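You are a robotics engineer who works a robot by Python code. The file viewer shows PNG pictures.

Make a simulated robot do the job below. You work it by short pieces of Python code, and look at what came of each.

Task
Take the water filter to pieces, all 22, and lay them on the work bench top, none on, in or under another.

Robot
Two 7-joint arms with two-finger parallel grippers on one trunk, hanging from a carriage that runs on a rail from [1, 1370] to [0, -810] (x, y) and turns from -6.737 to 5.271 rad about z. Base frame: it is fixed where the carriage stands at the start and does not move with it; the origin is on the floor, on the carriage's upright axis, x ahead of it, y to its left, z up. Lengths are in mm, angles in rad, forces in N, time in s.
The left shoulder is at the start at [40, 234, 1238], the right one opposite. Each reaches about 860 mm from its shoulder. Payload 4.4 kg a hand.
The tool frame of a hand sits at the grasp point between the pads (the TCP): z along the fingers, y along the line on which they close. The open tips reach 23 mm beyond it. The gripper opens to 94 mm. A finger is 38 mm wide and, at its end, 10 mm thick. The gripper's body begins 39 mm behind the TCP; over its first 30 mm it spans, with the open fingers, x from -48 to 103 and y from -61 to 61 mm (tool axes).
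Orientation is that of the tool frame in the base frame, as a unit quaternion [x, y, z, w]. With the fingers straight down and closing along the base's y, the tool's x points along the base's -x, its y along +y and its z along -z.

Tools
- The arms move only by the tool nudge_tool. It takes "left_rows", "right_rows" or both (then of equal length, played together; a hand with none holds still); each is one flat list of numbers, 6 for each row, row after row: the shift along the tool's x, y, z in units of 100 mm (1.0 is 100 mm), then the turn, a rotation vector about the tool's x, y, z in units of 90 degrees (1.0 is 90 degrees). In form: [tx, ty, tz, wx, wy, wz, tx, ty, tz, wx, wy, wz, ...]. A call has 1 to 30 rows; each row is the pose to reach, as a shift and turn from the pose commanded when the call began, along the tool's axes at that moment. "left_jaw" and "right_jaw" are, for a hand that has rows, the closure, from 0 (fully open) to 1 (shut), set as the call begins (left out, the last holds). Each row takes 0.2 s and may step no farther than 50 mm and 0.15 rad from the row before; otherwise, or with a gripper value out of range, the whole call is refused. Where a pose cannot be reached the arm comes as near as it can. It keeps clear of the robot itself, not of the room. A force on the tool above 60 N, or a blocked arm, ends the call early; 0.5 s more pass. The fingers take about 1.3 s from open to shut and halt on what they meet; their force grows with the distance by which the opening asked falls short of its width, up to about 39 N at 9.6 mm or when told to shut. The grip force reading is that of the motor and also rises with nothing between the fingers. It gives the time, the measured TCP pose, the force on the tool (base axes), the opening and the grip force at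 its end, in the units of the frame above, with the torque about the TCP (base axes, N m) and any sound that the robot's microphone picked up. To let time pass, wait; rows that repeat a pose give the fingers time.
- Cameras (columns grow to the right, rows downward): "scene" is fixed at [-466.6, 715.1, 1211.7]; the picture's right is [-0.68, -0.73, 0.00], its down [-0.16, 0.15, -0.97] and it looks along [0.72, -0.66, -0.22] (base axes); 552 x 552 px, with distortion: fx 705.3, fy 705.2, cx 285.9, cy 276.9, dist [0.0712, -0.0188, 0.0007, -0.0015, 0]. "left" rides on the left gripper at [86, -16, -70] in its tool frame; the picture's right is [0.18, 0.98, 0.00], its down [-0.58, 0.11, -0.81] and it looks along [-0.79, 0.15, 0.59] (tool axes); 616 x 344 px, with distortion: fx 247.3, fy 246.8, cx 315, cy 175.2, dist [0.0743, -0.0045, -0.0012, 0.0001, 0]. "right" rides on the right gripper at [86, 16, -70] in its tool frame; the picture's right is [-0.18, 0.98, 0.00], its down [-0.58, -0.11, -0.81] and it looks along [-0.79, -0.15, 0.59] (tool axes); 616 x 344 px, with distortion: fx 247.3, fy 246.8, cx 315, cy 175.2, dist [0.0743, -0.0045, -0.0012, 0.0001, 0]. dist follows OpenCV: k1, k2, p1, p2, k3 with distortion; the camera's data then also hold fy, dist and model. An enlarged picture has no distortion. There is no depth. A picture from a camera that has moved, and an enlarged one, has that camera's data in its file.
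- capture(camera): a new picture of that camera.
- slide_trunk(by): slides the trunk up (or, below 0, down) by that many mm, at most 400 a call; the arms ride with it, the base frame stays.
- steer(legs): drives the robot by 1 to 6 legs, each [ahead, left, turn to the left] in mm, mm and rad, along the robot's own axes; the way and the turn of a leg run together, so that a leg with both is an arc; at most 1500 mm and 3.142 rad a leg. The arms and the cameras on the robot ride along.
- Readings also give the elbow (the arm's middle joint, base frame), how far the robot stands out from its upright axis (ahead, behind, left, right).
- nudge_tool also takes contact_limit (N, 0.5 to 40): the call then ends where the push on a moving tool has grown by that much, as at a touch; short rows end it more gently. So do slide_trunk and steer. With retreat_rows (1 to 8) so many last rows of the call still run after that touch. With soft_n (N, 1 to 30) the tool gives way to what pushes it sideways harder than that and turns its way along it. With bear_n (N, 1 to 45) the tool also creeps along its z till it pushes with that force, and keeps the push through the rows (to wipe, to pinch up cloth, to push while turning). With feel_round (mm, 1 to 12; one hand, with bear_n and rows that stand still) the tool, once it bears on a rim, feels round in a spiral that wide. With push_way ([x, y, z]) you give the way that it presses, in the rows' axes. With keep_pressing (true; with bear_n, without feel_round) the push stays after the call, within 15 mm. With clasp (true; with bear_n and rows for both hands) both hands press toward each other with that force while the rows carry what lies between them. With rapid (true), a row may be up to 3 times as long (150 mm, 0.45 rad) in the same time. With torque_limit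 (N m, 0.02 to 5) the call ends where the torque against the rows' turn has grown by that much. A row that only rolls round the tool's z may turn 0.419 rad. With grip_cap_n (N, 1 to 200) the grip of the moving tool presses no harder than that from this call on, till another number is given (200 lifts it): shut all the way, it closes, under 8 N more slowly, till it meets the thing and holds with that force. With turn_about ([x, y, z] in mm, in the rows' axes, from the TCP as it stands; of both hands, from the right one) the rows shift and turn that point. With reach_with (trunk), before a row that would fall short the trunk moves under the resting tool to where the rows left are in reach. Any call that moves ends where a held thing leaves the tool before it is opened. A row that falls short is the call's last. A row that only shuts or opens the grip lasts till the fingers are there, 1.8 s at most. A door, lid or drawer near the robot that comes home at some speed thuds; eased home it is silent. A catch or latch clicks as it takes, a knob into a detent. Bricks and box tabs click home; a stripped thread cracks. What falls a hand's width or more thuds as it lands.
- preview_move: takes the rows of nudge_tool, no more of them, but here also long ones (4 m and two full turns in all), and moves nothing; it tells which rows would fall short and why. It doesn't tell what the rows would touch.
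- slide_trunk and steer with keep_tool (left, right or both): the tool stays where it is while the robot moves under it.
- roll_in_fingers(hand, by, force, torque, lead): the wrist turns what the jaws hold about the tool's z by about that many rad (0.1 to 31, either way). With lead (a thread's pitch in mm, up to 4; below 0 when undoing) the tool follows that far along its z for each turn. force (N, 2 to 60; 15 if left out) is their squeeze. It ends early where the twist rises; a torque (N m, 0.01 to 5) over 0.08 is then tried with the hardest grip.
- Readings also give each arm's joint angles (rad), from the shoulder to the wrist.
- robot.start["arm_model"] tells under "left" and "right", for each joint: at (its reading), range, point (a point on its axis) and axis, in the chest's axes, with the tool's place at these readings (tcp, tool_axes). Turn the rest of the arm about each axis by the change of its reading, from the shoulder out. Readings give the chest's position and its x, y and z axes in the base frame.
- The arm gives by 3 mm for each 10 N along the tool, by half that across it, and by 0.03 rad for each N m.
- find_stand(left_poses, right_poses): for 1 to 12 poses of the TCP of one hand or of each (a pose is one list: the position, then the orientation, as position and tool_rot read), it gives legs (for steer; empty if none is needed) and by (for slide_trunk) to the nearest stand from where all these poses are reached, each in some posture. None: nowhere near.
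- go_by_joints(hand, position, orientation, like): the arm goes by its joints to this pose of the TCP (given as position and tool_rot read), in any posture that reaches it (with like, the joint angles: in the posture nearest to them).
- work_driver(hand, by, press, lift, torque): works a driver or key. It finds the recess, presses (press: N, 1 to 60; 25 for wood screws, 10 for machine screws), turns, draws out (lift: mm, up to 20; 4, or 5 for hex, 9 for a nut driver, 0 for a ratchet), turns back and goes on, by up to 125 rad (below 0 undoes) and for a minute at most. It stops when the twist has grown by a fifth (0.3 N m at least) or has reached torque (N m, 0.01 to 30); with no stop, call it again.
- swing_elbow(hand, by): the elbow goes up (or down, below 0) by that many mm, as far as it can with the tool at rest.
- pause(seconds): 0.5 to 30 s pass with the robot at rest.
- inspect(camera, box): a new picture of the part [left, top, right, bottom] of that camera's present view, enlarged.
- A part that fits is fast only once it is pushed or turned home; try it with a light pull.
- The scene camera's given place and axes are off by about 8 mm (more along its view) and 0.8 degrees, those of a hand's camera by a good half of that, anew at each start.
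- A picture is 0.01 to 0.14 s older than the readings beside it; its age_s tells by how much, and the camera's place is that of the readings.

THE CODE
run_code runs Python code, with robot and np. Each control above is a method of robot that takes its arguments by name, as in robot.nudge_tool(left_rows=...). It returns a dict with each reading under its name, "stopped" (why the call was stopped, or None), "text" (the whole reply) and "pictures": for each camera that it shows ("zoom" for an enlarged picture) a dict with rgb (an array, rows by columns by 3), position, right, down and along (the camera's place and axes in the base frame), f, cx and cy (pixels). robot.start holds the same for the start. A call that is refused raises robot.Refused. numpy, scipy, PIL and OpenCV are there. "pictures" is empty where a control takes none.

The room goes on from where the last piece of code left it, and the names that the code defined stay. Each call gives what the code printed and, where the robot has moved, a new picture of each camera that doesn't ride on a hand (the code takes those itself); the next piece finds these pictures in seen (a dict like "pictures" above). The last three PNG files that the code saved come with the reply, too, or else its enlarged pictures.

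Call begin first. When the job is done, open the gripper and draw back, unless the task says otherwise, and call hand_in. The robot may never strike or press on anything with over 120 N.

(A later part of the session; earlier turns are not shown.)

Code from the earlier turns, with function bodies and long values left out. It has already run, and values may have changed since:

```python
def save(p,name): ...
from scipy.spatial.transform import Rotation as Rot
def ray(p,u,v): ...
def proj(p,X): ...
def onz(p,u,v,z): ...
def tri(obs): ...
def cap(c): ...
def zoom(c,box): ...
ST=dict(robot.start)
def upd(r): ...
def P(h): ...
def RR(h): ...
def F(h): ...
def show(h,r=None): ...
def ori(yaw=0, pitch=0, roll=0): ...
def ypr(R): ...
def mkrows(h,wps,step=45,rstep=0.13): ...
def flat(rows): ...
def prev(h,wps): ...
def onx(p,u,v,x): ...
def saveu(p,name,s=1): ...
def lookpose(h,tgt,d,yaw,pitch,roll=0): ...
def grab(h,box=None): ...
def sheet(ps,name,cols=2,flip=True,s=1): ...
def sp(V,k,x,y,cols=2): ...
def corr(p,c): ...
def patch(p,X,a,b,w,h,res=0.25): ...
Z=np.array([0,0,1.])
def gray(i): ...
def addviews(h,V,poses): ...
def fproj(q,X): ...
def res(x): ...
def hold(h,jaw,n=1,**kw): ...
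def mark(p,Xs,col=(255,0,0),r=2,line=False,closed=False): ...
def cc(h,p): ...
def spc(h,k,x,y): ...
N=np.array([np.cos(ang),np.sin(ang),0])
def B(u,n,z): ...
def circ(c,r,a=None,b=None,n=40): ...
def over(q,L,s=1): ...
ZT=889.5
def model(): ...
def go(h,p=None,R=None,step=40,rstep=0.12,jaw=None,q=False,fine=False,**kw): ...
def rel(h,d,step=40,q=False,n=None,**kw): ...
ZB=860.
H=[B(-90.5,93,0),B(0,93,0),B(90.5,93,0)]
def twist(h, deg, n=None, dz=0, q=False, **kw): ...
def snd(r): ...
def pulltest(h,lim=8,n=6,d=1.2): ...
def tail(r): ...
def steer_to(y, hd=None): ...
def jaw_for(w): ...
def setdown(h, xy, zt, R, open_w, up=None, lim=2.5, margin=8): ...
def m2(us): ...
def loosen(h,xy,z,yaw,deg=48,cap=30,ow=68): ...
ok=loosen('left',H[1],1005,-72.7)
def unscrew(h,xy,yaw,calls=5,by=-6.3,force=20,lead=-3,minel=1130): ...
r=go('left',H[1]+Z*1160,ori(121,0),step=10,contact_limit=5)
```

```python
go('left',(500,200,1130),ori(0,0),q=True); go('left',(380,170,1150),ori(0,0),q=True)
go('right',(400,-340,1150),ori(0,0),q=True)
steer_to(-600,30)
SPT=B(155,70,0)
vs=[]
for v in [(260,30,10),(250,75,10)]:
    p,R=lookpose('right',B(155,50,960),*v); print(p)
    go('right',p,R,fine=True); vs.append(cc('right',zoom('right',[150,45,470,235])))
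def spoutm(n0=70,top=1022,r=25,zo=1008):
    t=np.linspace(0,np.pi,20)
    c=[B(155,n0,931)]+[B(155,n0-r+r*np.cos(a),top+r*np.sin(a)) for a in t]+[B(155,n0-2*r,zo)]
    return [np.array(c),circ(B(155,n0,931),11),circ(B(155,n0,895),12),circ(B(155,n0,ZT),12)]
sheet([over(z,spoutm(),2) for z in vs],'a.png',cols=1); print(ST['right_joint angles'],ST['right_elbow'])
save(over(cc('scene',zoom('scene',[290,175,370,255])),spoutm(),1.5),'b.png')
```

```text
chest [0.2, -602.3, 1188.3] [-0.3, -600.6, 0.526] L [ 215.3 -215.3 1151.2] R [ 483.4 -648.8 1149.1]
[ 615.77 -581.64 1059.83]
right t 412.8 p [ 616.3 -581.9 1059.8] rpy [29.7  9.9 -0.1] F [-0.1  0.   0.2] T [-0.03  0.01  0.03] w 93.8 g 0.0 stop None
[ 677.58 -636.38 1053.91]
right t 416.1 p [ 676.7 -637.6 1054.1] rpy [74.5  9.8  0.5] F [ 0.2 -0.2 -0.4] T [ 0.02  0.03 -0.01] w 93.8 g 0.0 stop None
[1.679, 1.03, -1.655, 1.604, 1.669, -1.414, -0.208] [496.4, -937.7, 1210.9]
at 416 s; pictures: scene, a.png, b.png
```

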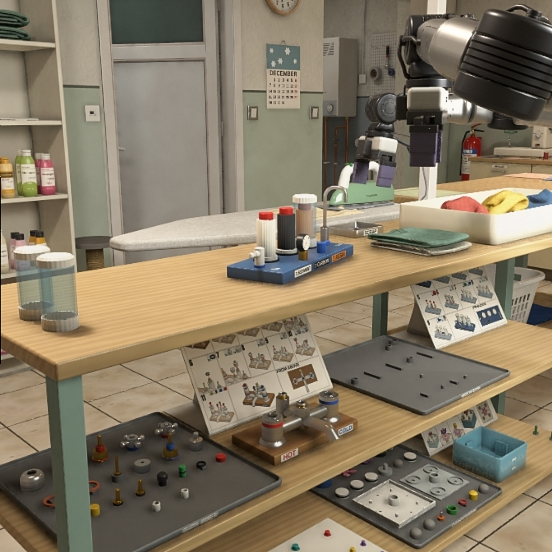

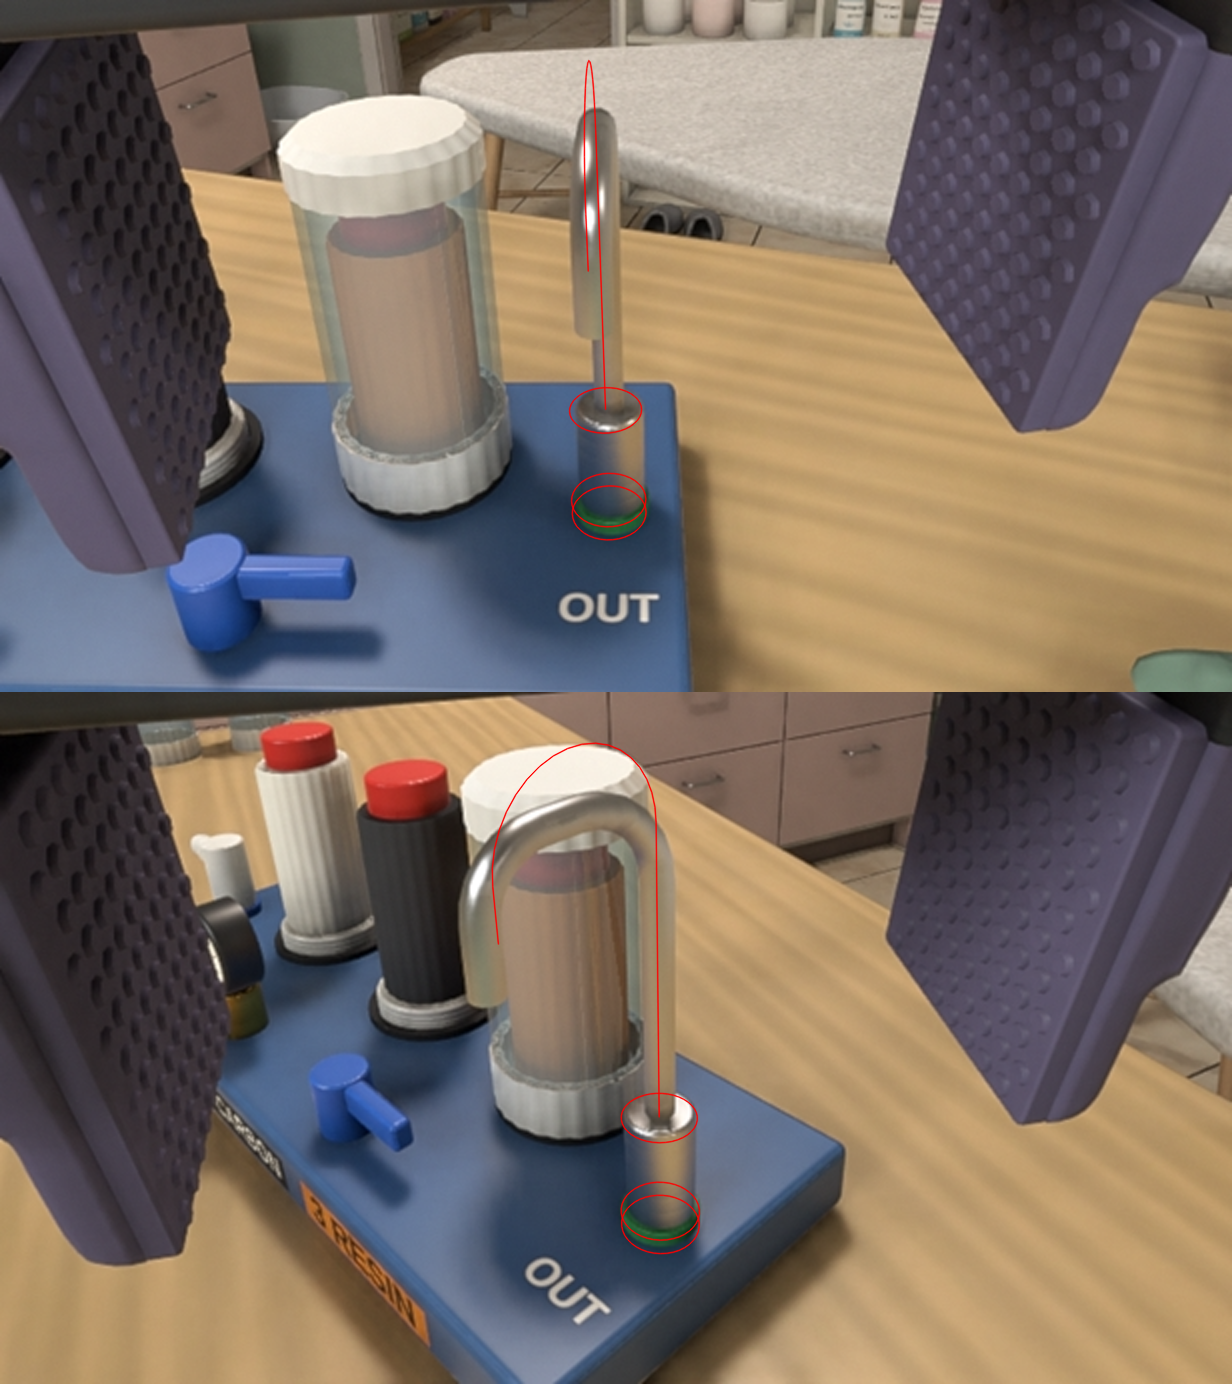

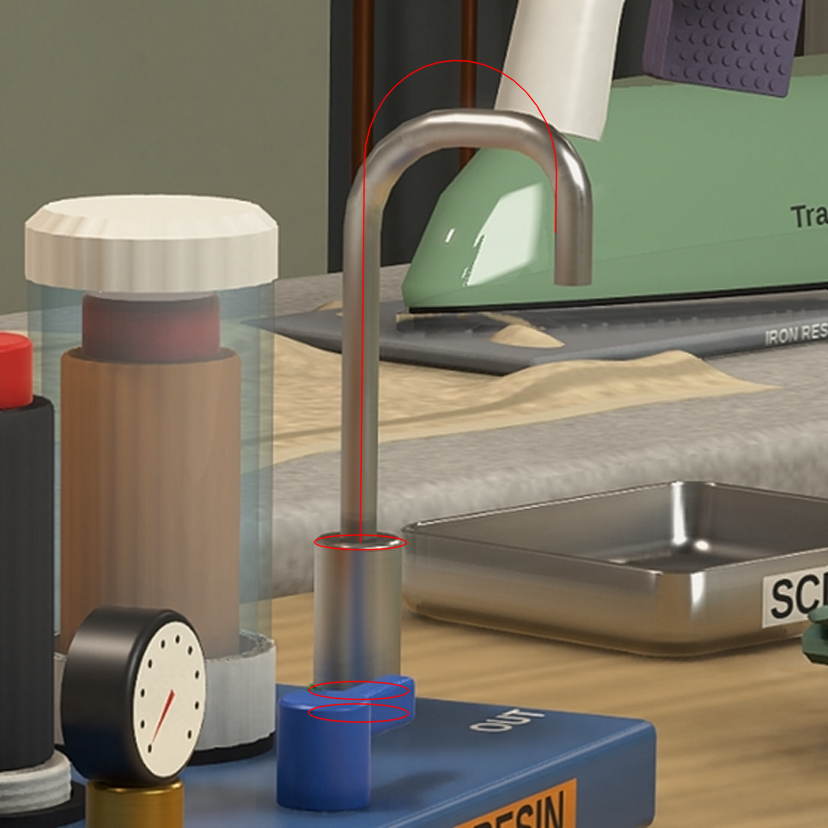

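```python
Rs=ori(107.3,80); zs_=Rs.apply([0,0,1])
Gs=B(155.3,70.3,962)-zs_*15
pre=Gs-zs_*55
print(Gs,pre)
r=prev('right',[(B(230,50,1060),ori(95,45)),(pre+Z*30,Rs),(pre,Rs),(Gs,Rs),(Gs+Z*60,Rs)])
```

```text
[ 743.83 -550.44  964.6 ] [ 759.93 -602.15  974.16]
every row is in reach
at 416 s; pictures: scene
```

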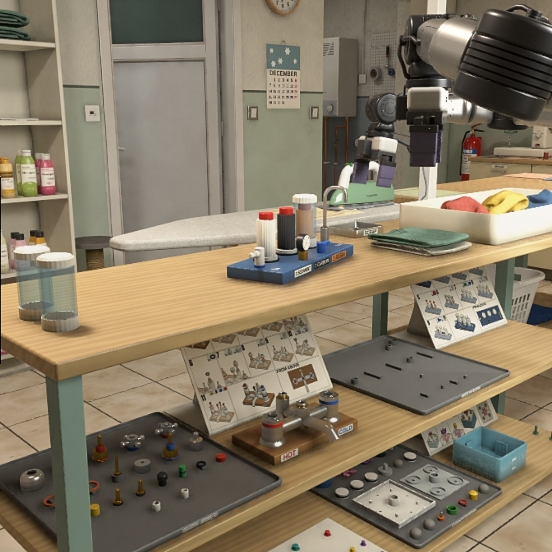

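```python
go('right',B(230,50,1060),ori(95,45),jaw=jaw_for(32)); print(ST['right_elbow'])
go('right',pre+Z*60,Rs); print(ST['right_elbow'],ST['right_joint angles'])
save(zoom('scene',[290,110,552,290]),'a.png')
```

```text
right t 417.9 p [ 741.  -614.3 1060.4] rpy [95.7 44.9 -0.4] F [-0.6 -0.5 -0.3] T [-0.01 -0.04  0.  ] w 31.5 g 0.2 stop None
[495.6, -934.6, 1166.4]
right t 419.9 p [ 762.  -600.2 1034.8] rpy [108.1  80.2  -1.3] F [-0.4  1.1  0.7] T [ 0.   -0.01  0.01] w 31.5 g 0.0 stop None
[502.4, -870.1, 1079.8] [1.126, 0.798, -0.974, 0.815, 2.567, -1.408, -1.571]
at 420 s; pictures: scene, a.png
```

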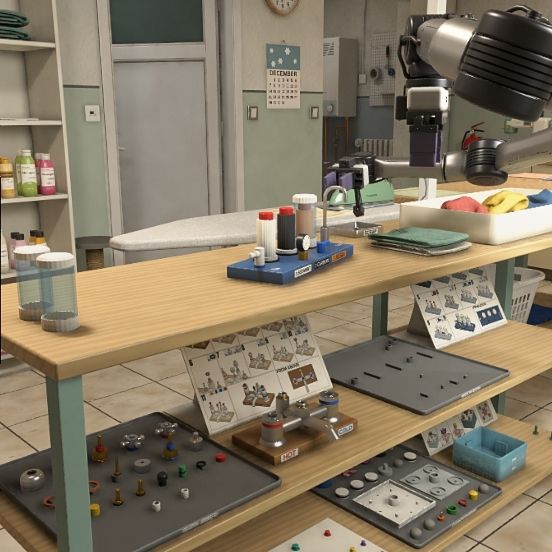

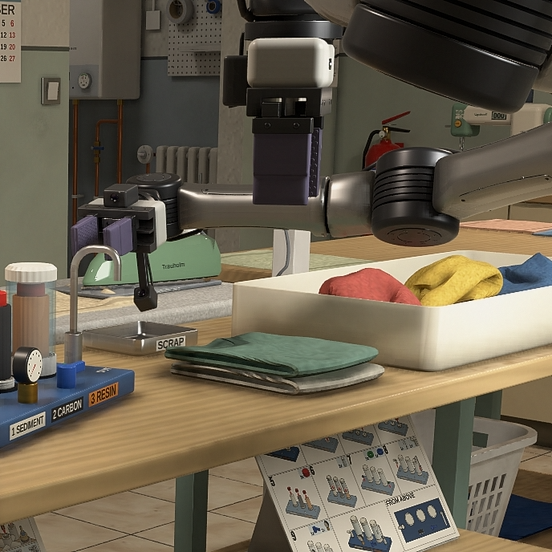

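```python
FL=Rot.from_rotvec([0,0,np.pi])
go('right',pre+Z*70,Rs*Rot.from_rotvec([0,0,np.pi/2]),rstep=0.2); print(ST['right_joint angles'])
Rs=ori(107.3,80)*FL
go('right',pre+Z*70,Rs,rstep=0.2); print(ST['right_joint angles'],ST['right_elbow'])
upd(robot.swing_elbow(hand='right',by=80)); print(ST['right_joint angles'],ST['right_elbow'])
go('right',pre,Rs,step=15,fine=True,contact_limit=5); print(ST['right_elbow'])
save(zoom('scene',[290,110,552,290]),'a.png')
z=cc('right',zoom('right',[150,20,470,210])); save(over(z,spoutm(70.3,1010,25,996),2),'b.png')
```

```text
right t 422.2 p [ 759.7 -602.3 1044.3] rpy [17.6 -0.2 80.1] F [ 0.3 -0.2 -0.2] T [-0.01 -0.01  0.02] w 31.5 g 0.0 stop None
[1.101, 0.787, -0.88, 0.827, 2.494, -1.44, 0.049]
right t 424.5 p [ 760.1 -602.5 1044.2] rpy [-73.1 -79.9  -0.6] F [ 0.1 -0.2  0.3] T [ 0.01  0.01 -0.03] w 31.5 g 0.1 stop None
[1.108, 0.794, -0.895, 0.833, 2.505, -1.429, 1.618] [499.4, -871.4, 1080.8]
[1.274, 0.85, -1.332, 0.833, 2.834, -1.363, 1.485] [508.7, -881.4, 1116.0]
right t 430.4 p [ 760.1 -600.6  973.6] rpy [-70.8 -80.2   2.4] F [-0.4 -0.1  0.1] T [-0.02  0.    0.02] w 31.5 g 0.0 stop None
[497.4, -851.3, 1057.6]
at 430 s; pictures: scene, a.png, b.png
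```

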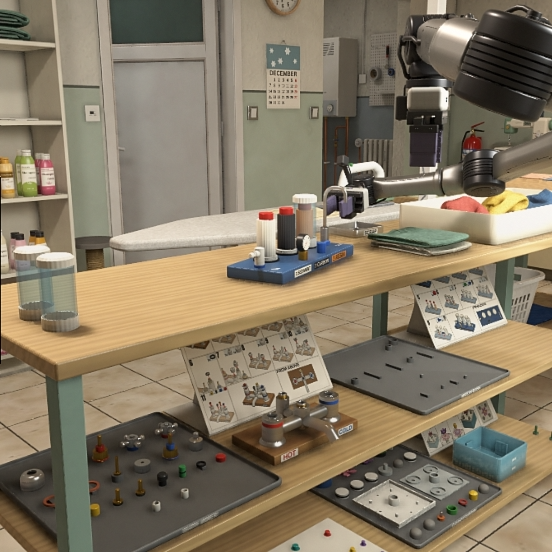

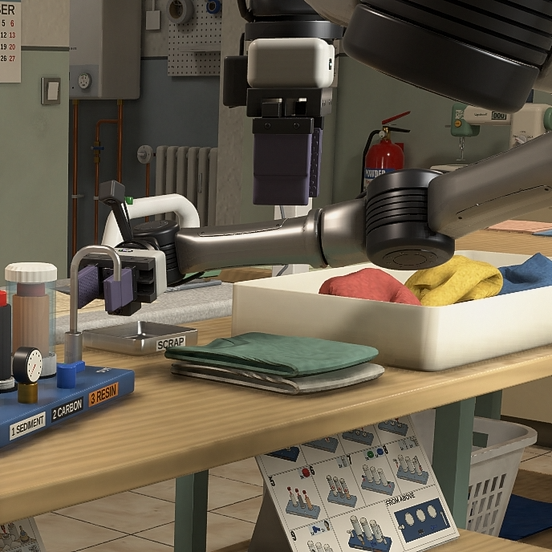

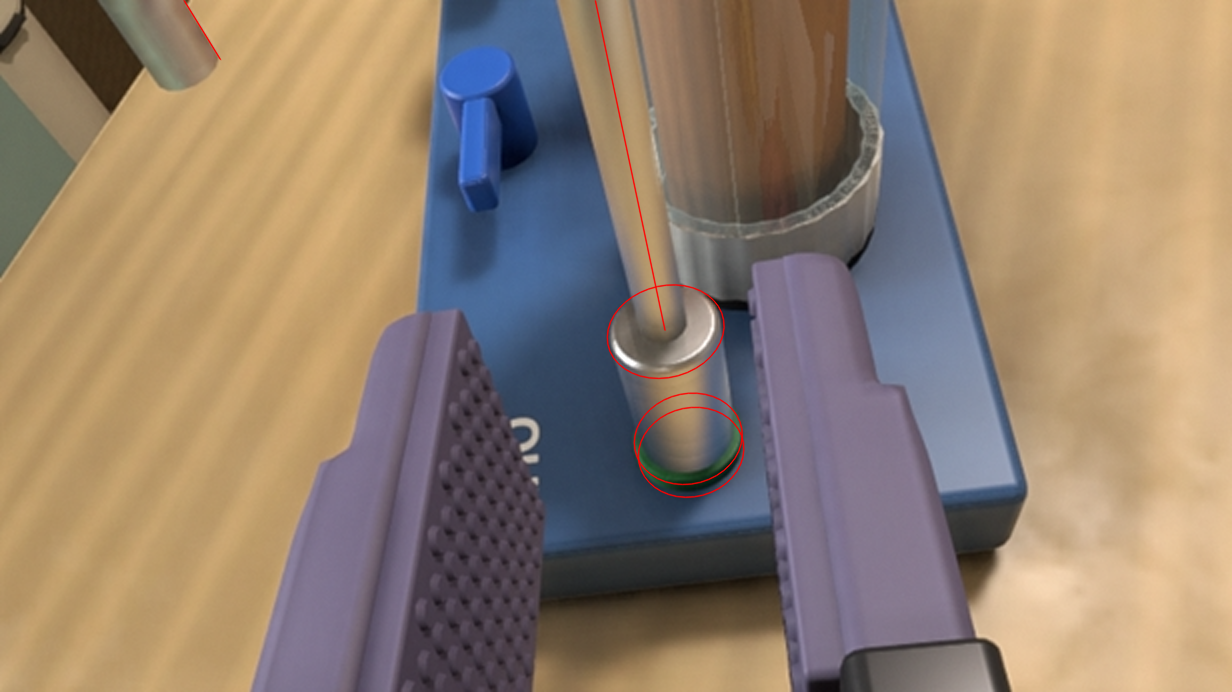

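```python
r=go('right',Gs,Rs,step=10,fine=True,contact_limit=4)
hold('right',1,grip_cap_n=35); upd(robot.pause(seconds=0.5)); show('right')
print(pulltest('right',lim=11,n=10,d=1.0)); show('right')
save(zoom('scene',[215,170,365,320]),'a.png'); save(zoom('right',[150,20,470,210]),'b.png')
```

```text
right t 434.1 p [ 744.2 -551.2  964.1] rpy [-72.8 -79.9  -0.2] F [-0.8 -0.4 -1. ] T [-0.01  0.01  0.  ] w 31.5 g 0.1 stop None
right t 436.0 p [ 744.4 -550.9  963.9] rpy [-70.5 -80.2   2.1] F [ 0.   0.1 -0.3] T [ 0.08 -0.26  0.03] w 8.0 g 32.7 stop None
  z 963.9 F [ 1.9  0.5 -2.4]
  z 963.9 F [ 2.5  0.3 -6.8]
  z 963.9 F [ 3.4  1.5 -8.4]
   >> heard: pop
  z 968.5 F [-0.8  1.  -1. ]
  z 968.3 F [ 0.6  1.  -0.5]
  z 968.6 F [-0.2  0.1 -0.8]
  z 970.4 F [ 0.5  2.8 -0.9]
  z 972.0 F [ 0.6  0.4 -1.3]
  z 973.0 F [0.3 0.4 0.3]
  z 973.0 F [ 0.2 -0.1 -1.3]
(True, 10.0)
right t 441.8 p [ 744.1 -552.7  973. ] rpy [-73.  -80.2  -0.2] F [ 0.2 -0.1 -1.3] T [ 0.01 -0.02 -0.02] w 8.0 g 32.4 stop None
at 442 s; pictures: scene, a.png, b.png
```

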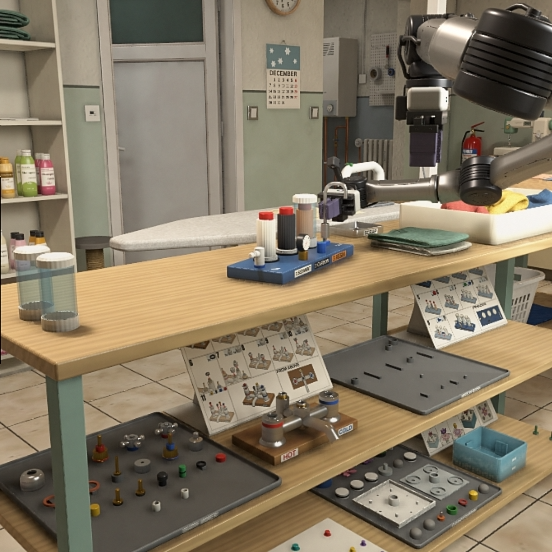

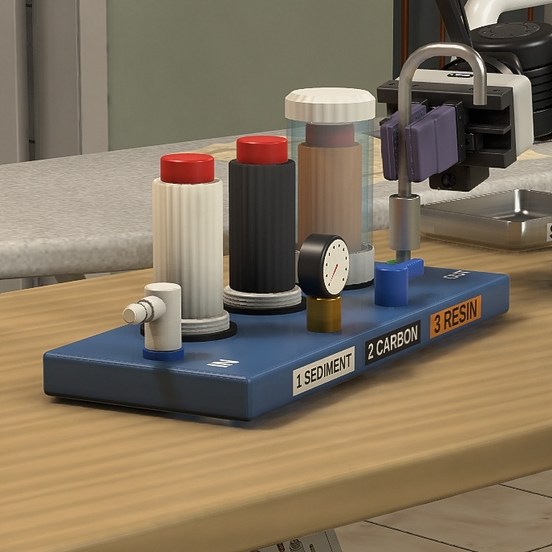

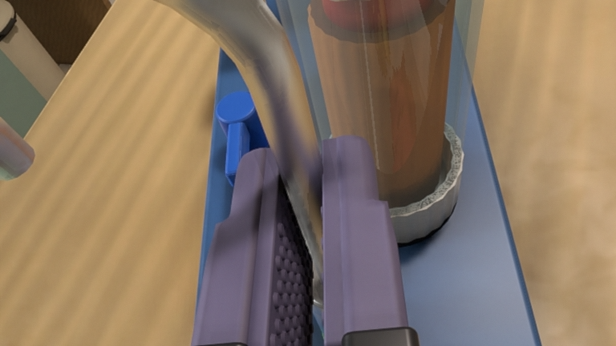

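```python
r=rel('right',(0,0,45),step=6,contact_limit=5); snd(r)
save(zoom('scene',[270,150,400,280]),'a.png')
if not r['stopped']:
    go('right',B(175,-60,1020),Rs,step=25)
    Rp=ori(107.3,-10)*FL
    go('right',B(150,-85,980),Rp,rstep=0.1); print(ST['right_elbow'],ST['right_joint angles'])
    save(cap('right'),'b.png'); save(zoom('scene',[290,110,552,290]),'c.png')
```

```text
right t 444.0 p [ 743.6 -552.1 1020.1] rpy [-72.9 -80.2  -0.3] F [ 0.5 -0.1 -0.3] T [ 0.01 -0.01 -0.02] w 8.0 g 32.4 stop None
right t 445.8 p [ 622.9 -593.7 1020.4] rpy [-72.7 -80.1   0.1] F [-0.4  0.1  0.1] T [0.02 0.01 0.  ] w 8.0 g 32.0 stop None
right t 449.4 p [ 586.5 -576.1  979.3] rpy [-72.8  10.1  -0.1] F [ 0.   0.4 -0.1] T [-0.02  0.02  0.01] w 8.0 g 32.0 stop None
[514.3, -869.9, 1128.9] [1.33, 0.824, -1.382, 1.777, 1.346, -1.777, 2.721]
at 449 s; pictures: scene, a.png, b.png, c.png
```

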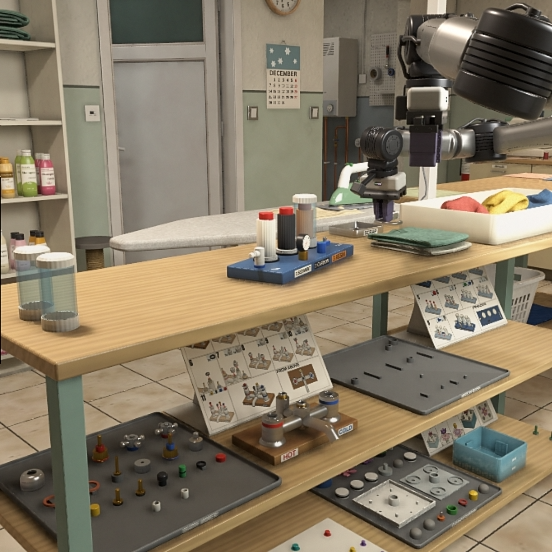

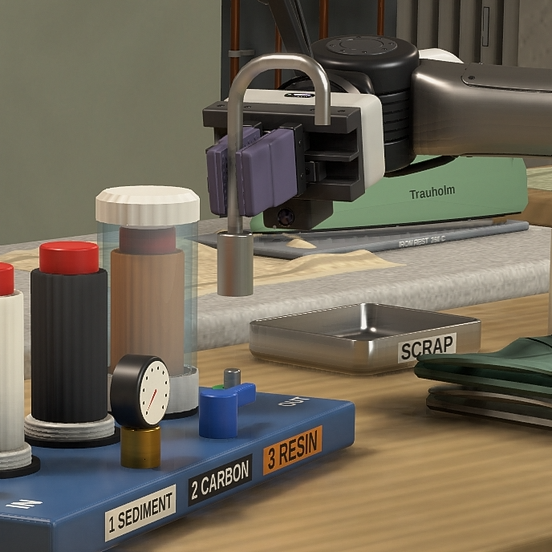

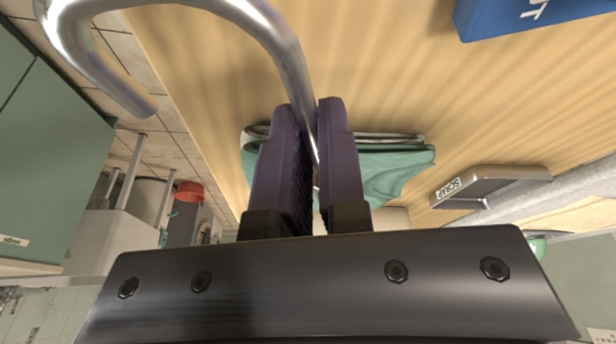

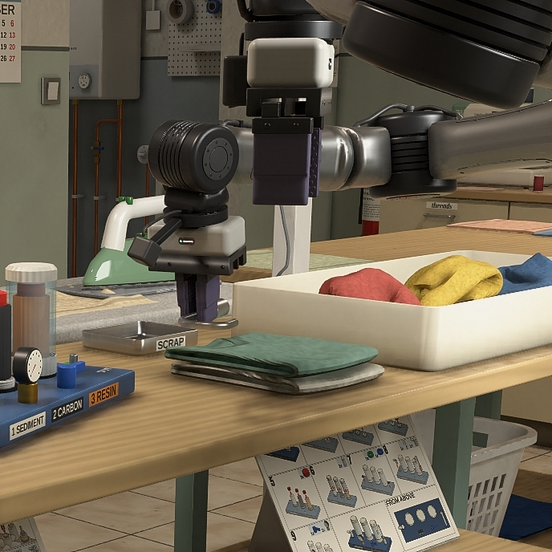

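```python
c=cc('right',cap('right')); print(onz(c,425,138,862),onz(c,250,128,862),onz(c,435,150,885))
setdown('right',(578,-560),886,Rp,26,up=70)
save(cap('right'),'b.png'); save(zoom('scene',[290,150,450,310]),'c.png')
```

```text
[ 736.19 -709.32  862.  ] [ 534.81 -706.13  862.  ] [ 736.68 -699.03  885.  ]
expected 886
right t 456.8 p [ 578.3 -559.3  885.8] rpy [-72.8  10.3   0. ] F [-0.3  0.5  0.5] T [-0.03 -0.02  0.  ] w 8.0 g 32.6 stop stopped in row 11 (right hand): the force on the tool changed by as much as was asked; the commanded pose now lies on the row's line, as far along as the tool got
at 460 s; pictures: scene, b.png, c.png
```

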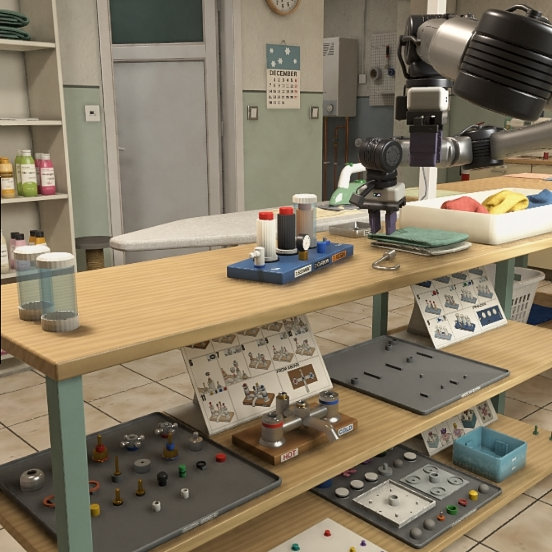

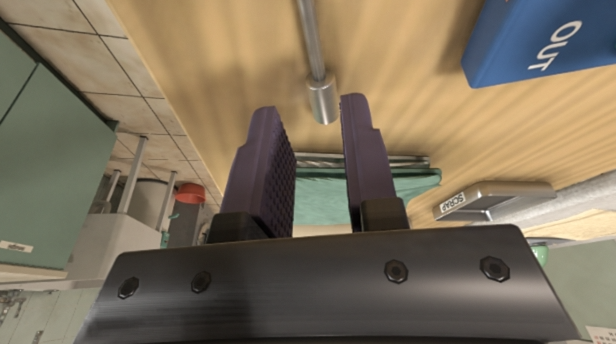

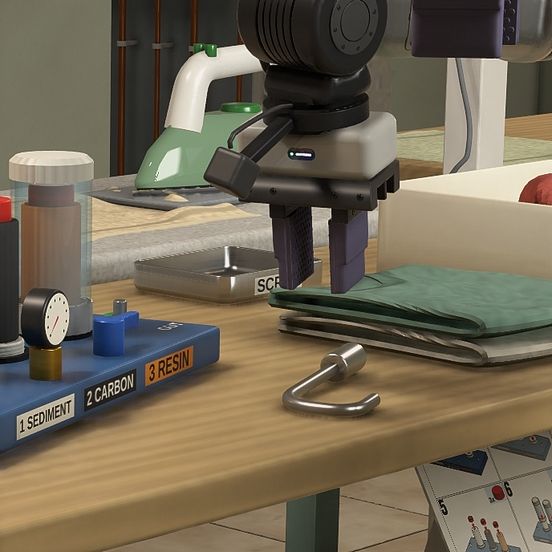

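```python
go('right',(560,-580,1090),ori(-30,0),jaw=jaw_for(76))
upd(robot.slide_trunk(by=50))
steer_to(-400)
go('right',H[2]+Z*1075-N*50,ori(17.3,0),fine=True)
z1=cc('right',zoom('right',[170,10,470,180]))
go('right',H[2]+Z*1065,ori(-40,0),fine=True)
z2=cc('right',zoom('right',[170,10,470,180]))
sheet([over(z,m2(H[2:]),2) for z in (z1,z2)],'a.png',cols=1); print(ST['right_joint angles'],ST['right_elbow'])
```

```text
right t 461.8 p [ 558.2 -579.8 1088.3] rpy [-29.8   0.1   0.3] F [-0.9 -0.1  0.2] T [ 0.    0.01 -0.01] w 76.4 g 0.1 stop None
chest [0.1, -394.1, 1236.9] [-2.5, -391.1, 0.521] L [ 214.6   -6.4 1200.8] R [ 560.1 -371.3 1137.8]
right t 468.0 p [ 692.7 -481.5 1076.2] rpy [17.4  0.4 -0.3] F [0.1 0.2 0.1] T [ 0.02 -0.03  0.  ] w 76.4 g 0.1 stop None
right t 471.5 p [ 740.9 -467.3 1065.5] rpy [-39.9   0.1   0.1] F [ 0.  -0.2 -0.7] T [ 0.01  0.01 -0.01] w 76.4 g 0.0 stop None
[1.367, 0.918, -1.258, 1.286, 1.408, -1.676, 1.557] [504.1, -697.1, 1197.8]
at 472 s; pictures: scene, a.png
```

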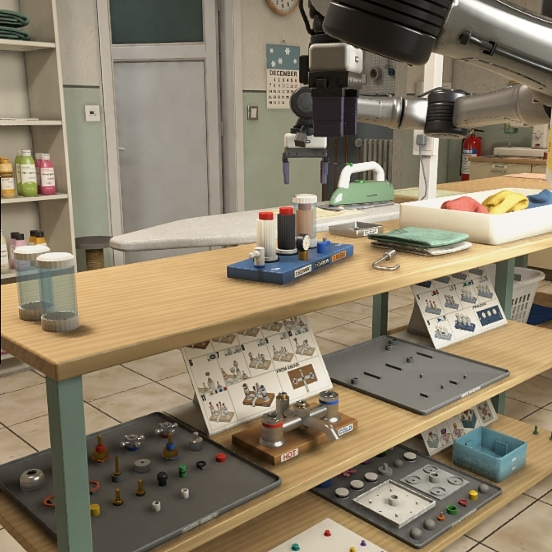

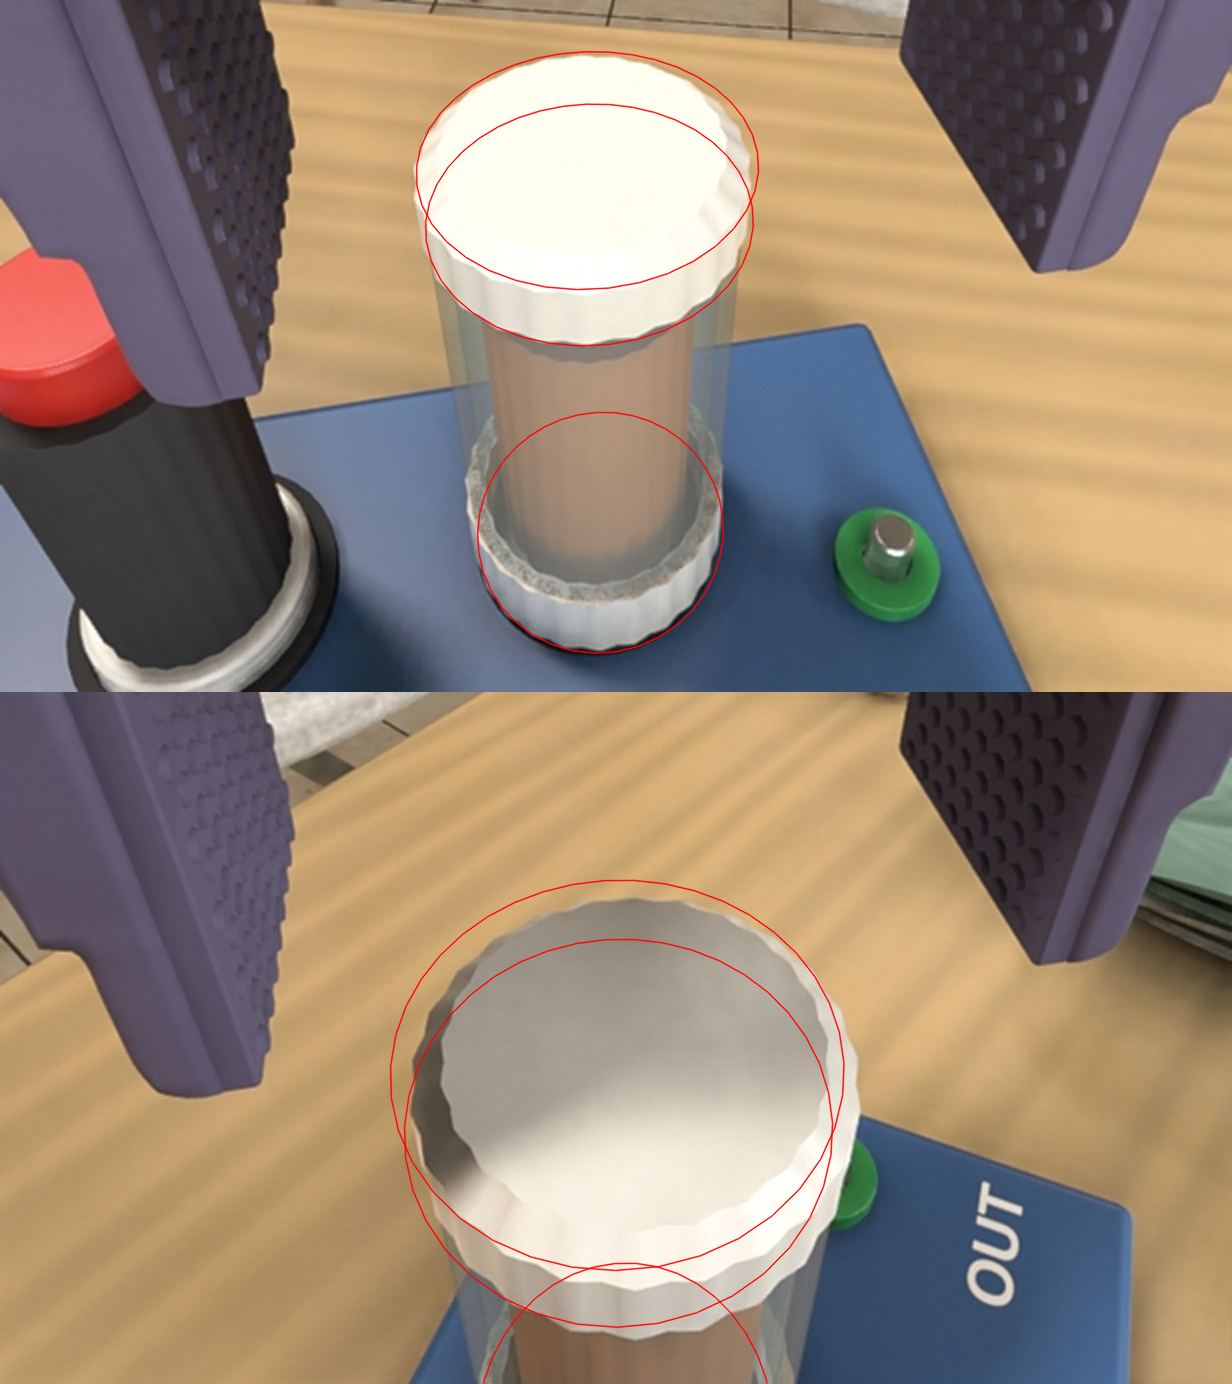

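```python
H[2]=H[2]+np.array([-1.2,-0.8,0])
ok=loosen('right',H[2],1005,-40); print(ok)
save(zoom('scene',[215,170,365,320]),'a.png'); print(ST['right_elbow'])
```

```text
right t 475.4 p [ 741.  -468.  1005.2] rpy [-40.1   0.   -0.5] F [ 0.3 -0.3 -0.9] T [0.01 0.02 0.  ] w 76.4 g 0.1 stop None
right t 477.3 p [ 741.  -468.5 1005.4] rpy [-40.2  -0.   -0.3] F [1.8 1.9 0.9] T [-0.04 -0.04 -0.01] w 56.9 g 26.6 stop None
right t 478.9 p [ 741.  -468.5 1005.4] rpy [-32.8   0.1  -0.3] F [-1.8 -1.1  2.4] T [-0.03  0.15 -0.36] w 56.9 g 26.3 stop None
right t 479.9 p [ 741.1 -468.5 1005.4] rpy [-24.7   0.1  -0.3] F [-0.9  3.5  0. ] T [-0.08 -0.18 -0.24] w 56.9 g 26.5 stop None
right t 481.3 p [ 741.1 -468.5 1005.4] rpy [-16.2  -0.1  -0.4] F [-2.6  2.3  0.9] T [-0.06 -0.17 -0.12] w 56.9 g 26.5 stop None
right t 482.3 p [ 741.1 -468.5 1005.5] rpy [-8.3  0.  -0.2] F [-3.   1.4  0.4] T [-0.16 -0.12 -0.09] w 56.9 g 26.4 stop None
right t 483.4 p [ 741.1 -468.4 1005.5] rpy [-0.3  0.  -0.2] F [-1.4  1.4 -0.4] T [ 0.04  0.03 -0.03] w 56.9 g 26.7 stop None
right t 484.5 p [ 741.1 -468.4 1005.6] rpy [ 7.8 -0.  -0.3] F [ 2.6  2.2 -2.5] T [-0.02 -0.04 -0.02] w 56.9 g 26.2 stop None
True
[501.9, -691.3, 1177.2]
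at 485 s; pictures: scene, a.png
```

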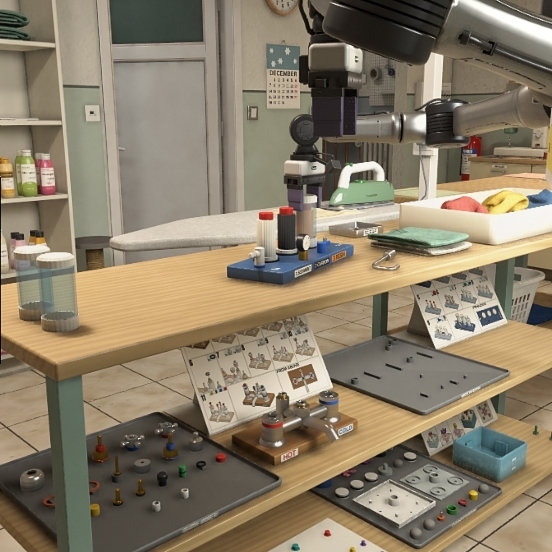

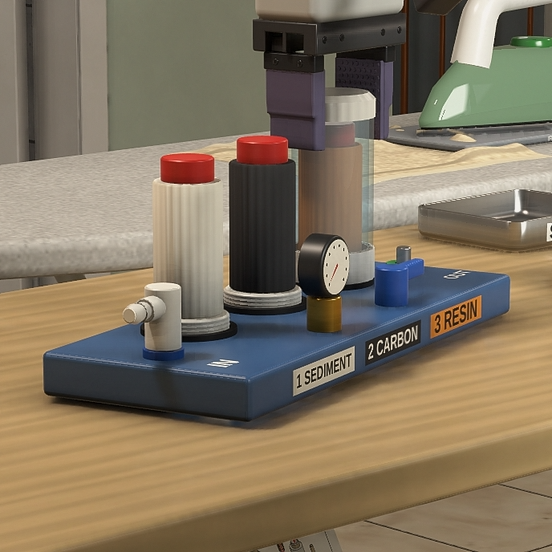

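```python
hold('right',jaw_for(68))
H[2]=np.array([740.8,-468.2,0])
go('right',H[2]+Z*1005,ori(0,0),rstep=0.3,fine=True)
print(unscrew('right',H[2],0,calls=9,by=-3.2,minel=1150))
save(zoom('scene',[215,170,365,320]),'a.png'); saveu(cap('right'),'b.png',2)
```

```text
right t 488.0 p [ 741.5 -467.2 1005.2] rpy [-0.1 -0.   0.1] F [-0.4 -0.5  0.3] T [-0.01  0.05  0.01] w 68.0 g 0.0 stop None
fingers rolled: -3.194
strokes: 2
right t 498.6 p [ 741.3 -467.3 1006.5] rpy [-176.7    0.1   -0. ] F [ 0.   0.8 -0.8] T [ 0.02 -0.01 -0.02] w 72.7 g 0.0 stop None
elbow [502.8, -691.9, 1179.2]
fingers rolled: -3.194
strokes: 3
right t 530.0 p [ 741.9 -468.2 1006.8] rpy [44.8 -0.2 -0.4] F [-0.7 -0.2  0.7] T [-0.02 -0.02  0.01] w 72.8 g 0.1 stop None
elbow [501.2, -688.8, 1156.2]
fingers rolled: -3.194
strokes: 2
right t 542.6 p [ 741.4 -467.7 1008. ] rpy [-176.6   -0.     0. ] F [-0.2  0.4 -0.1] T [-0.02  0.02  0.  ] w 72.8 g 0.1 stop None
elbow [502.1, -689.7, 1159.7]
fingers rolled: -3.194
strokes: 3
right t 574.5 p [ 740.1 -468.  1010.5] rpy [44.6  0.1 -0.4] F [ 0.1 -0.3 -0.1] T [0.03 0.   0.  ] w 72.1 g 0.0 stop None
elbow [501.1, -692.0, 1151.1]
fingers rolled: -3.194
strokes: 2
right t 587.7 p [ 740.  -467.6 1010.4] rpy [-176.6    0.1    0.1] F [-0.1  0.9  0.2] T [-0.01  0.01 -0.03] w 72.1 g 0.1 stop None
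elbow [500.8, -688.9, 1156.1]
fingers rolled: -3.194
strokes: 3
right t 620.4 p [ 741.6 -467.6 1013.3] rpy [45.2 -0.1 -0.5] F [ 0.4 -0.3 -0.2] T [ 0.04 -0.02  0.03] w 72.4 g 0.0 stop None
elbow [500.0, -688.4, 1161.7]
fingers rolled: -0.384
strokes: 2
stopped: it turns too hard, or the strokes slip, at about 1.35 N m
right t 635.8 p [ 740.9 -466.4 1014.8] rpy [20.4 -0.   0. ] F [-0.2  0.1 -0.1] T [-0.01  0.02  0.05] w 73.0 g 0.0 stop it turns too hard, or the strokes slip, at about 1.35 N m
elbow [498.2, -687.8, 1155.2]
it turns too hard, or the strokes slip, at about 1.35 N m
at 636 s; pictures: scene, a.png, b.png
```

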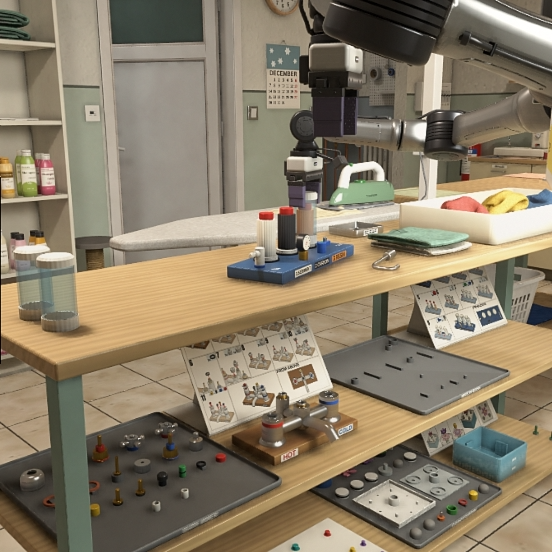

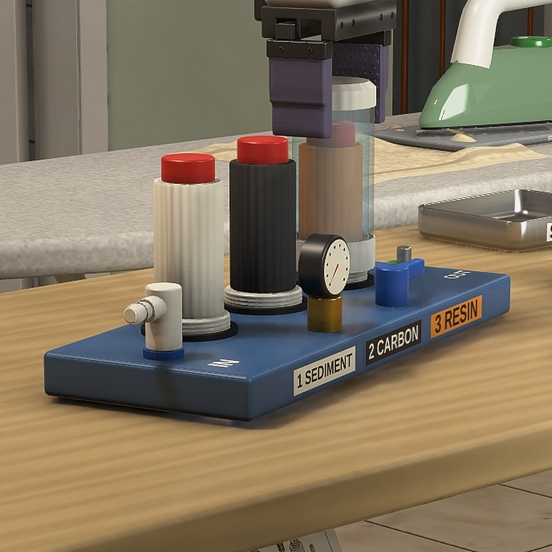

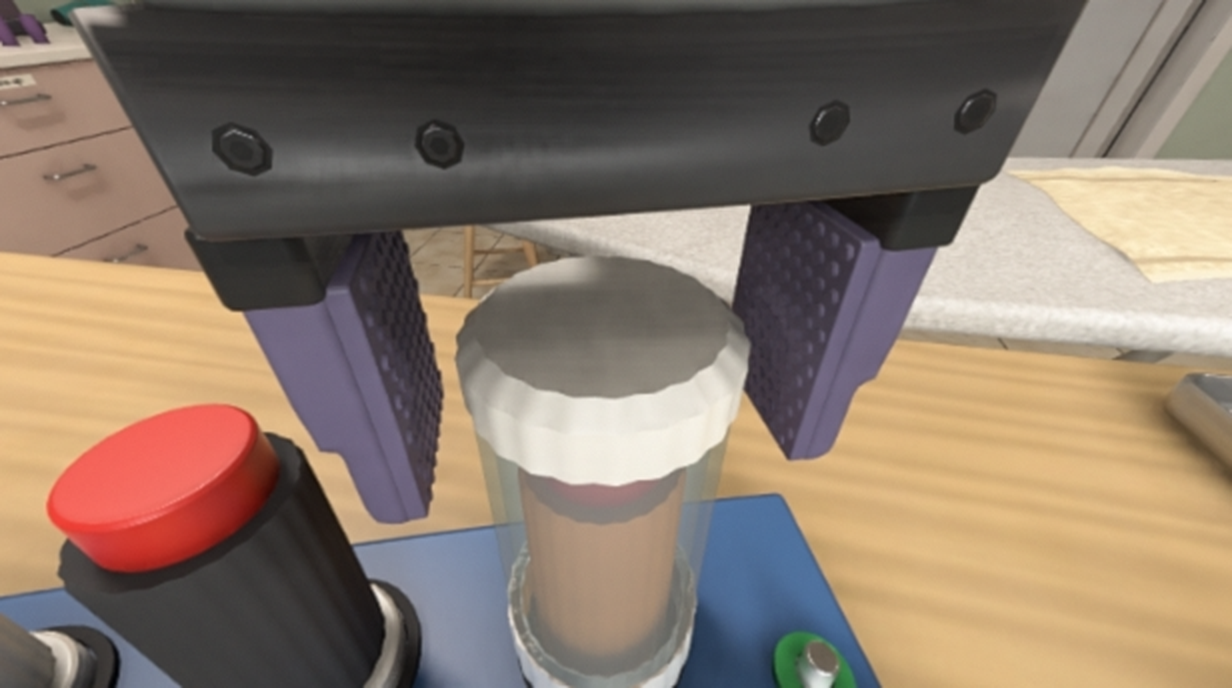

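```python
go('right',H[2]+Z*1014,ori(20,0),fine=True)
hold('right',1,grip_cap_n=25); upd(robot.pause(seconds=0.5)); show('right')
print(pulltest('right',lim=7,n=6,d=1.0)); show('right')
save(zoom('scene',[270,180,360,270]),'a.png')
```

```text
right t 637.3 p [ 739.5 -468.3 1015.3] rpy [20.4  0.1 -0.1] F [ 0.5 -1.7 -0.8] T [-0.01  0.02  0.01] w 73.0 g 0.2 stop None
right t 639.0 p [ 739.9 -468.5 1015.3] rpy [20.4 -0.   0. ] F [-0.4  0.1 -0.5] T [-0.02 -0.01  0.  ] w 57.8 g 21.7 stop None
  z 1015.3 F [ 0.4  0.1 -2.3]
  z 1015.3 F [ 1.3 -0.4 -4.9]
  z 1015.3 F [ 0.9 -0.1 -7.4]
(False, 3.0)
right t 640.5 p [ 739.9 -468.5 1015.3] rpy [20.4 -0.   0. ] F [ 0.9 -0.1 -7.4] T [ 0.02 -0.05 -0.03] w 57.8 g 22.2 stop None
at 641 s; pictures: scene, a.png
```

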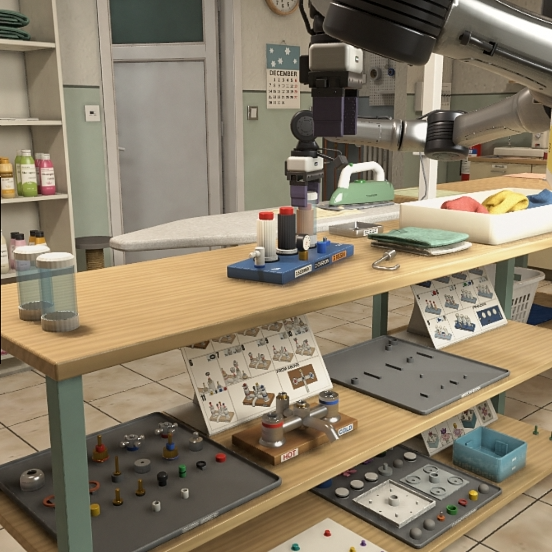

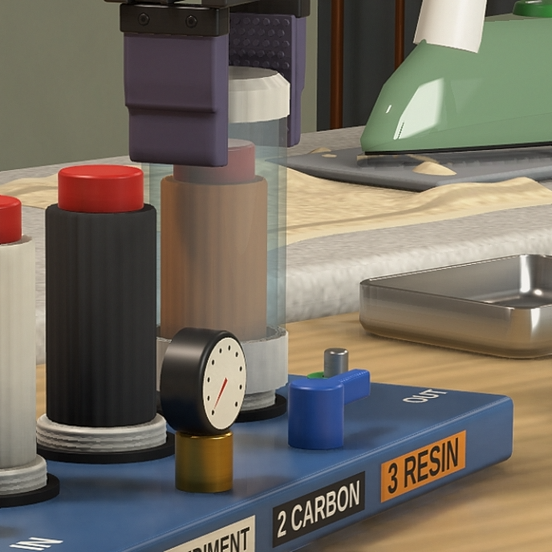

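```python
rel('right',(0,0,-1),step=1)
for i in range(6):
    r=twist('right',2,n=2,torque_limit=0.4); snd(r)
    if r['stopped'] or abs(ST['right_torque'][2])>0.6: break
save(zoom('scene',[270,180,360,270]),'a.png')
```

```text
right t 641.0 p [ 739.9 -468.5 1015.3] rpy [20.4 -0.   0. ] F [ 2.1  0.3 -6.8] T [ 0.01 -0.02  0.03] w 57.8 g 21.5 stop None
right t 641.9 p [ 740.  -468.4 1016.5] rpy [22.1  0.1 -0. ] F [ 0.2 -1.3 -1. ] T [ 0.01 -0.04 -0.01] w 57.8 g 21.4 stop None
right t 642.6 p [ 741.1 -468.8 1016.9] rpy [24. -0.  0.] F [ 0.5 -0.8 -2. ] T [-0.02 -0.02  0.03] w 57.8 g 21.9 stop None
right t 643.3 p [ 741.  -468.7 1017.4] rpy [26.   0.   0.1] F [-1.4  0.1 -0.8] T [ 0.    0.03 -0.01] w 57.8 g 21.7 stop None
right t 644.1 p [ 741.3 -469.1 1016.9] rpy [28.  -0.1  0.3] F [-0.1  0.9 -0.6] T [0.04 0.01 0.  ] w 57.8 g 22.3 stop None
right t 645.1 p [ 741.3 -468.3 1016.7] rpy [30.1  0.1 -0. ] F [ 0.2 -0.7  0. ] T [ 0.02  0.01 -0.01] w 57.8 g 22.0 stop None
right t 645.9 p [ 740.4 -468.1 1015.7] rpy [32.3 -0.1  0.1] F [ 0.6 -0.1 -1.6] T [0.01 0.03 0.03] w 57.8 g 22.1 stop None
at 646 s; pictures: scene, a.png
```

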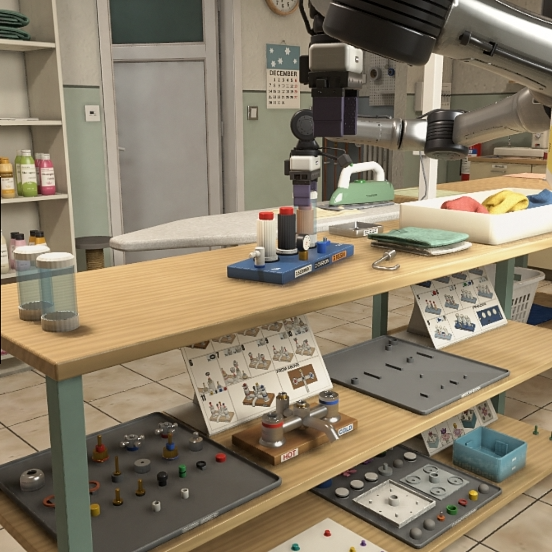

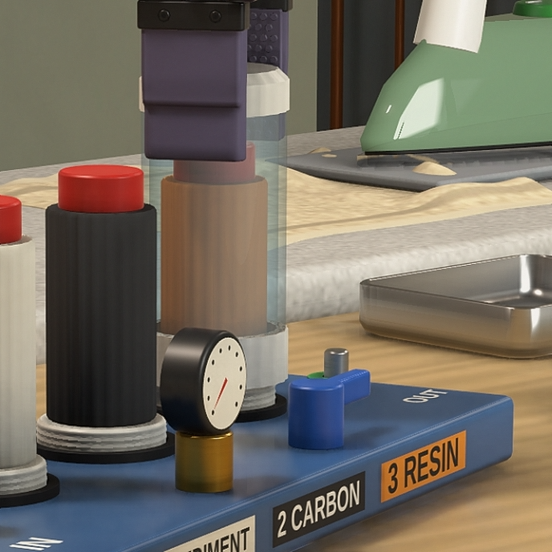

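```python
ok,_=pulltest('right',lim=6,n=5,d=1.2)
if ok:
    hold('right',1,grip_cap_n=30)
    r=go('right',H[2]+Z*1160,ori(32,0),step=10,contact_limit=5); snd(r)
save(zoom('scene',[200,140,380,320]),'a.png'); print(ST['right_elbow'])
```

```text
z 1016.2 F [-0.1 -0.8 -1.2]
  z 1018.6 F [-1.1  0.2 -1.5]
  z 1018.9 F [ 0.  -0.3 -0.7]
  z 1021.0 F [ 0.6  0.2 -2.1]
  z 1023.0 F [ 0.3  0.  -1.7]
right t 655.7 p [ 740.  -469.5 1160.5] rpy [32.  -0.  -0.1] F [-0.4 -0.6 -1.5] T [ 0.01 -0.02 -0.03] w 57.9 g 30.3 stop None
[511.7, -680.9, 1227.1]
at 656 s; pictures: scene, a.png
```

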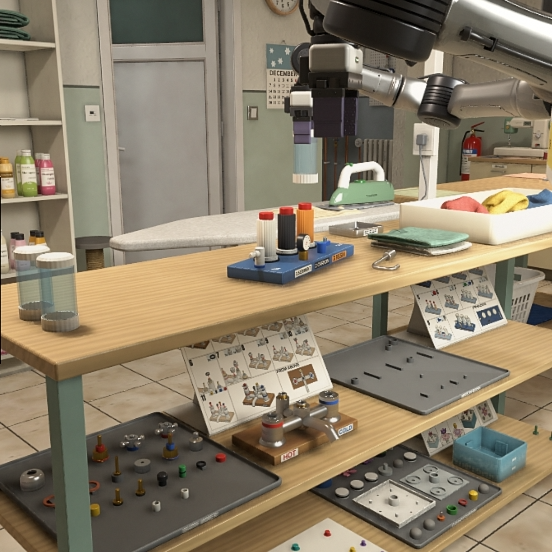

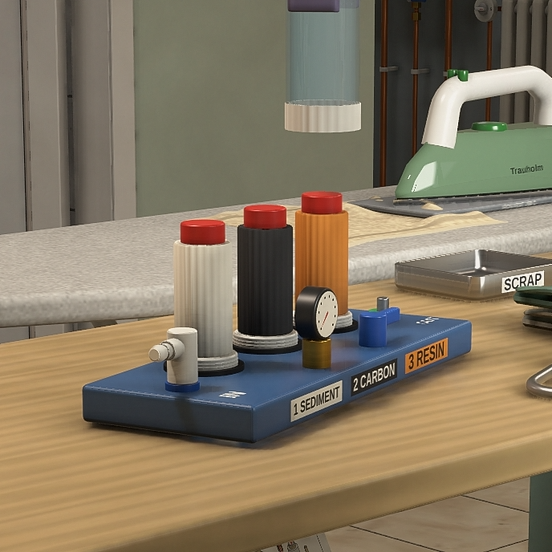

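```python
print(ST['left_elbow'],P('left'),ST['stands out'],ST['chest position'])
saveu(cap('left'),'a.png',1.5)
```

```text
[-38.8, 194.6, 1309.8] [ 215.1   -5.5 1200.3] [652.0, 94.0, 597.0, 583.0] [-1.0, -392.3, 1244.9]
at 656 s; pictures: a.png
```

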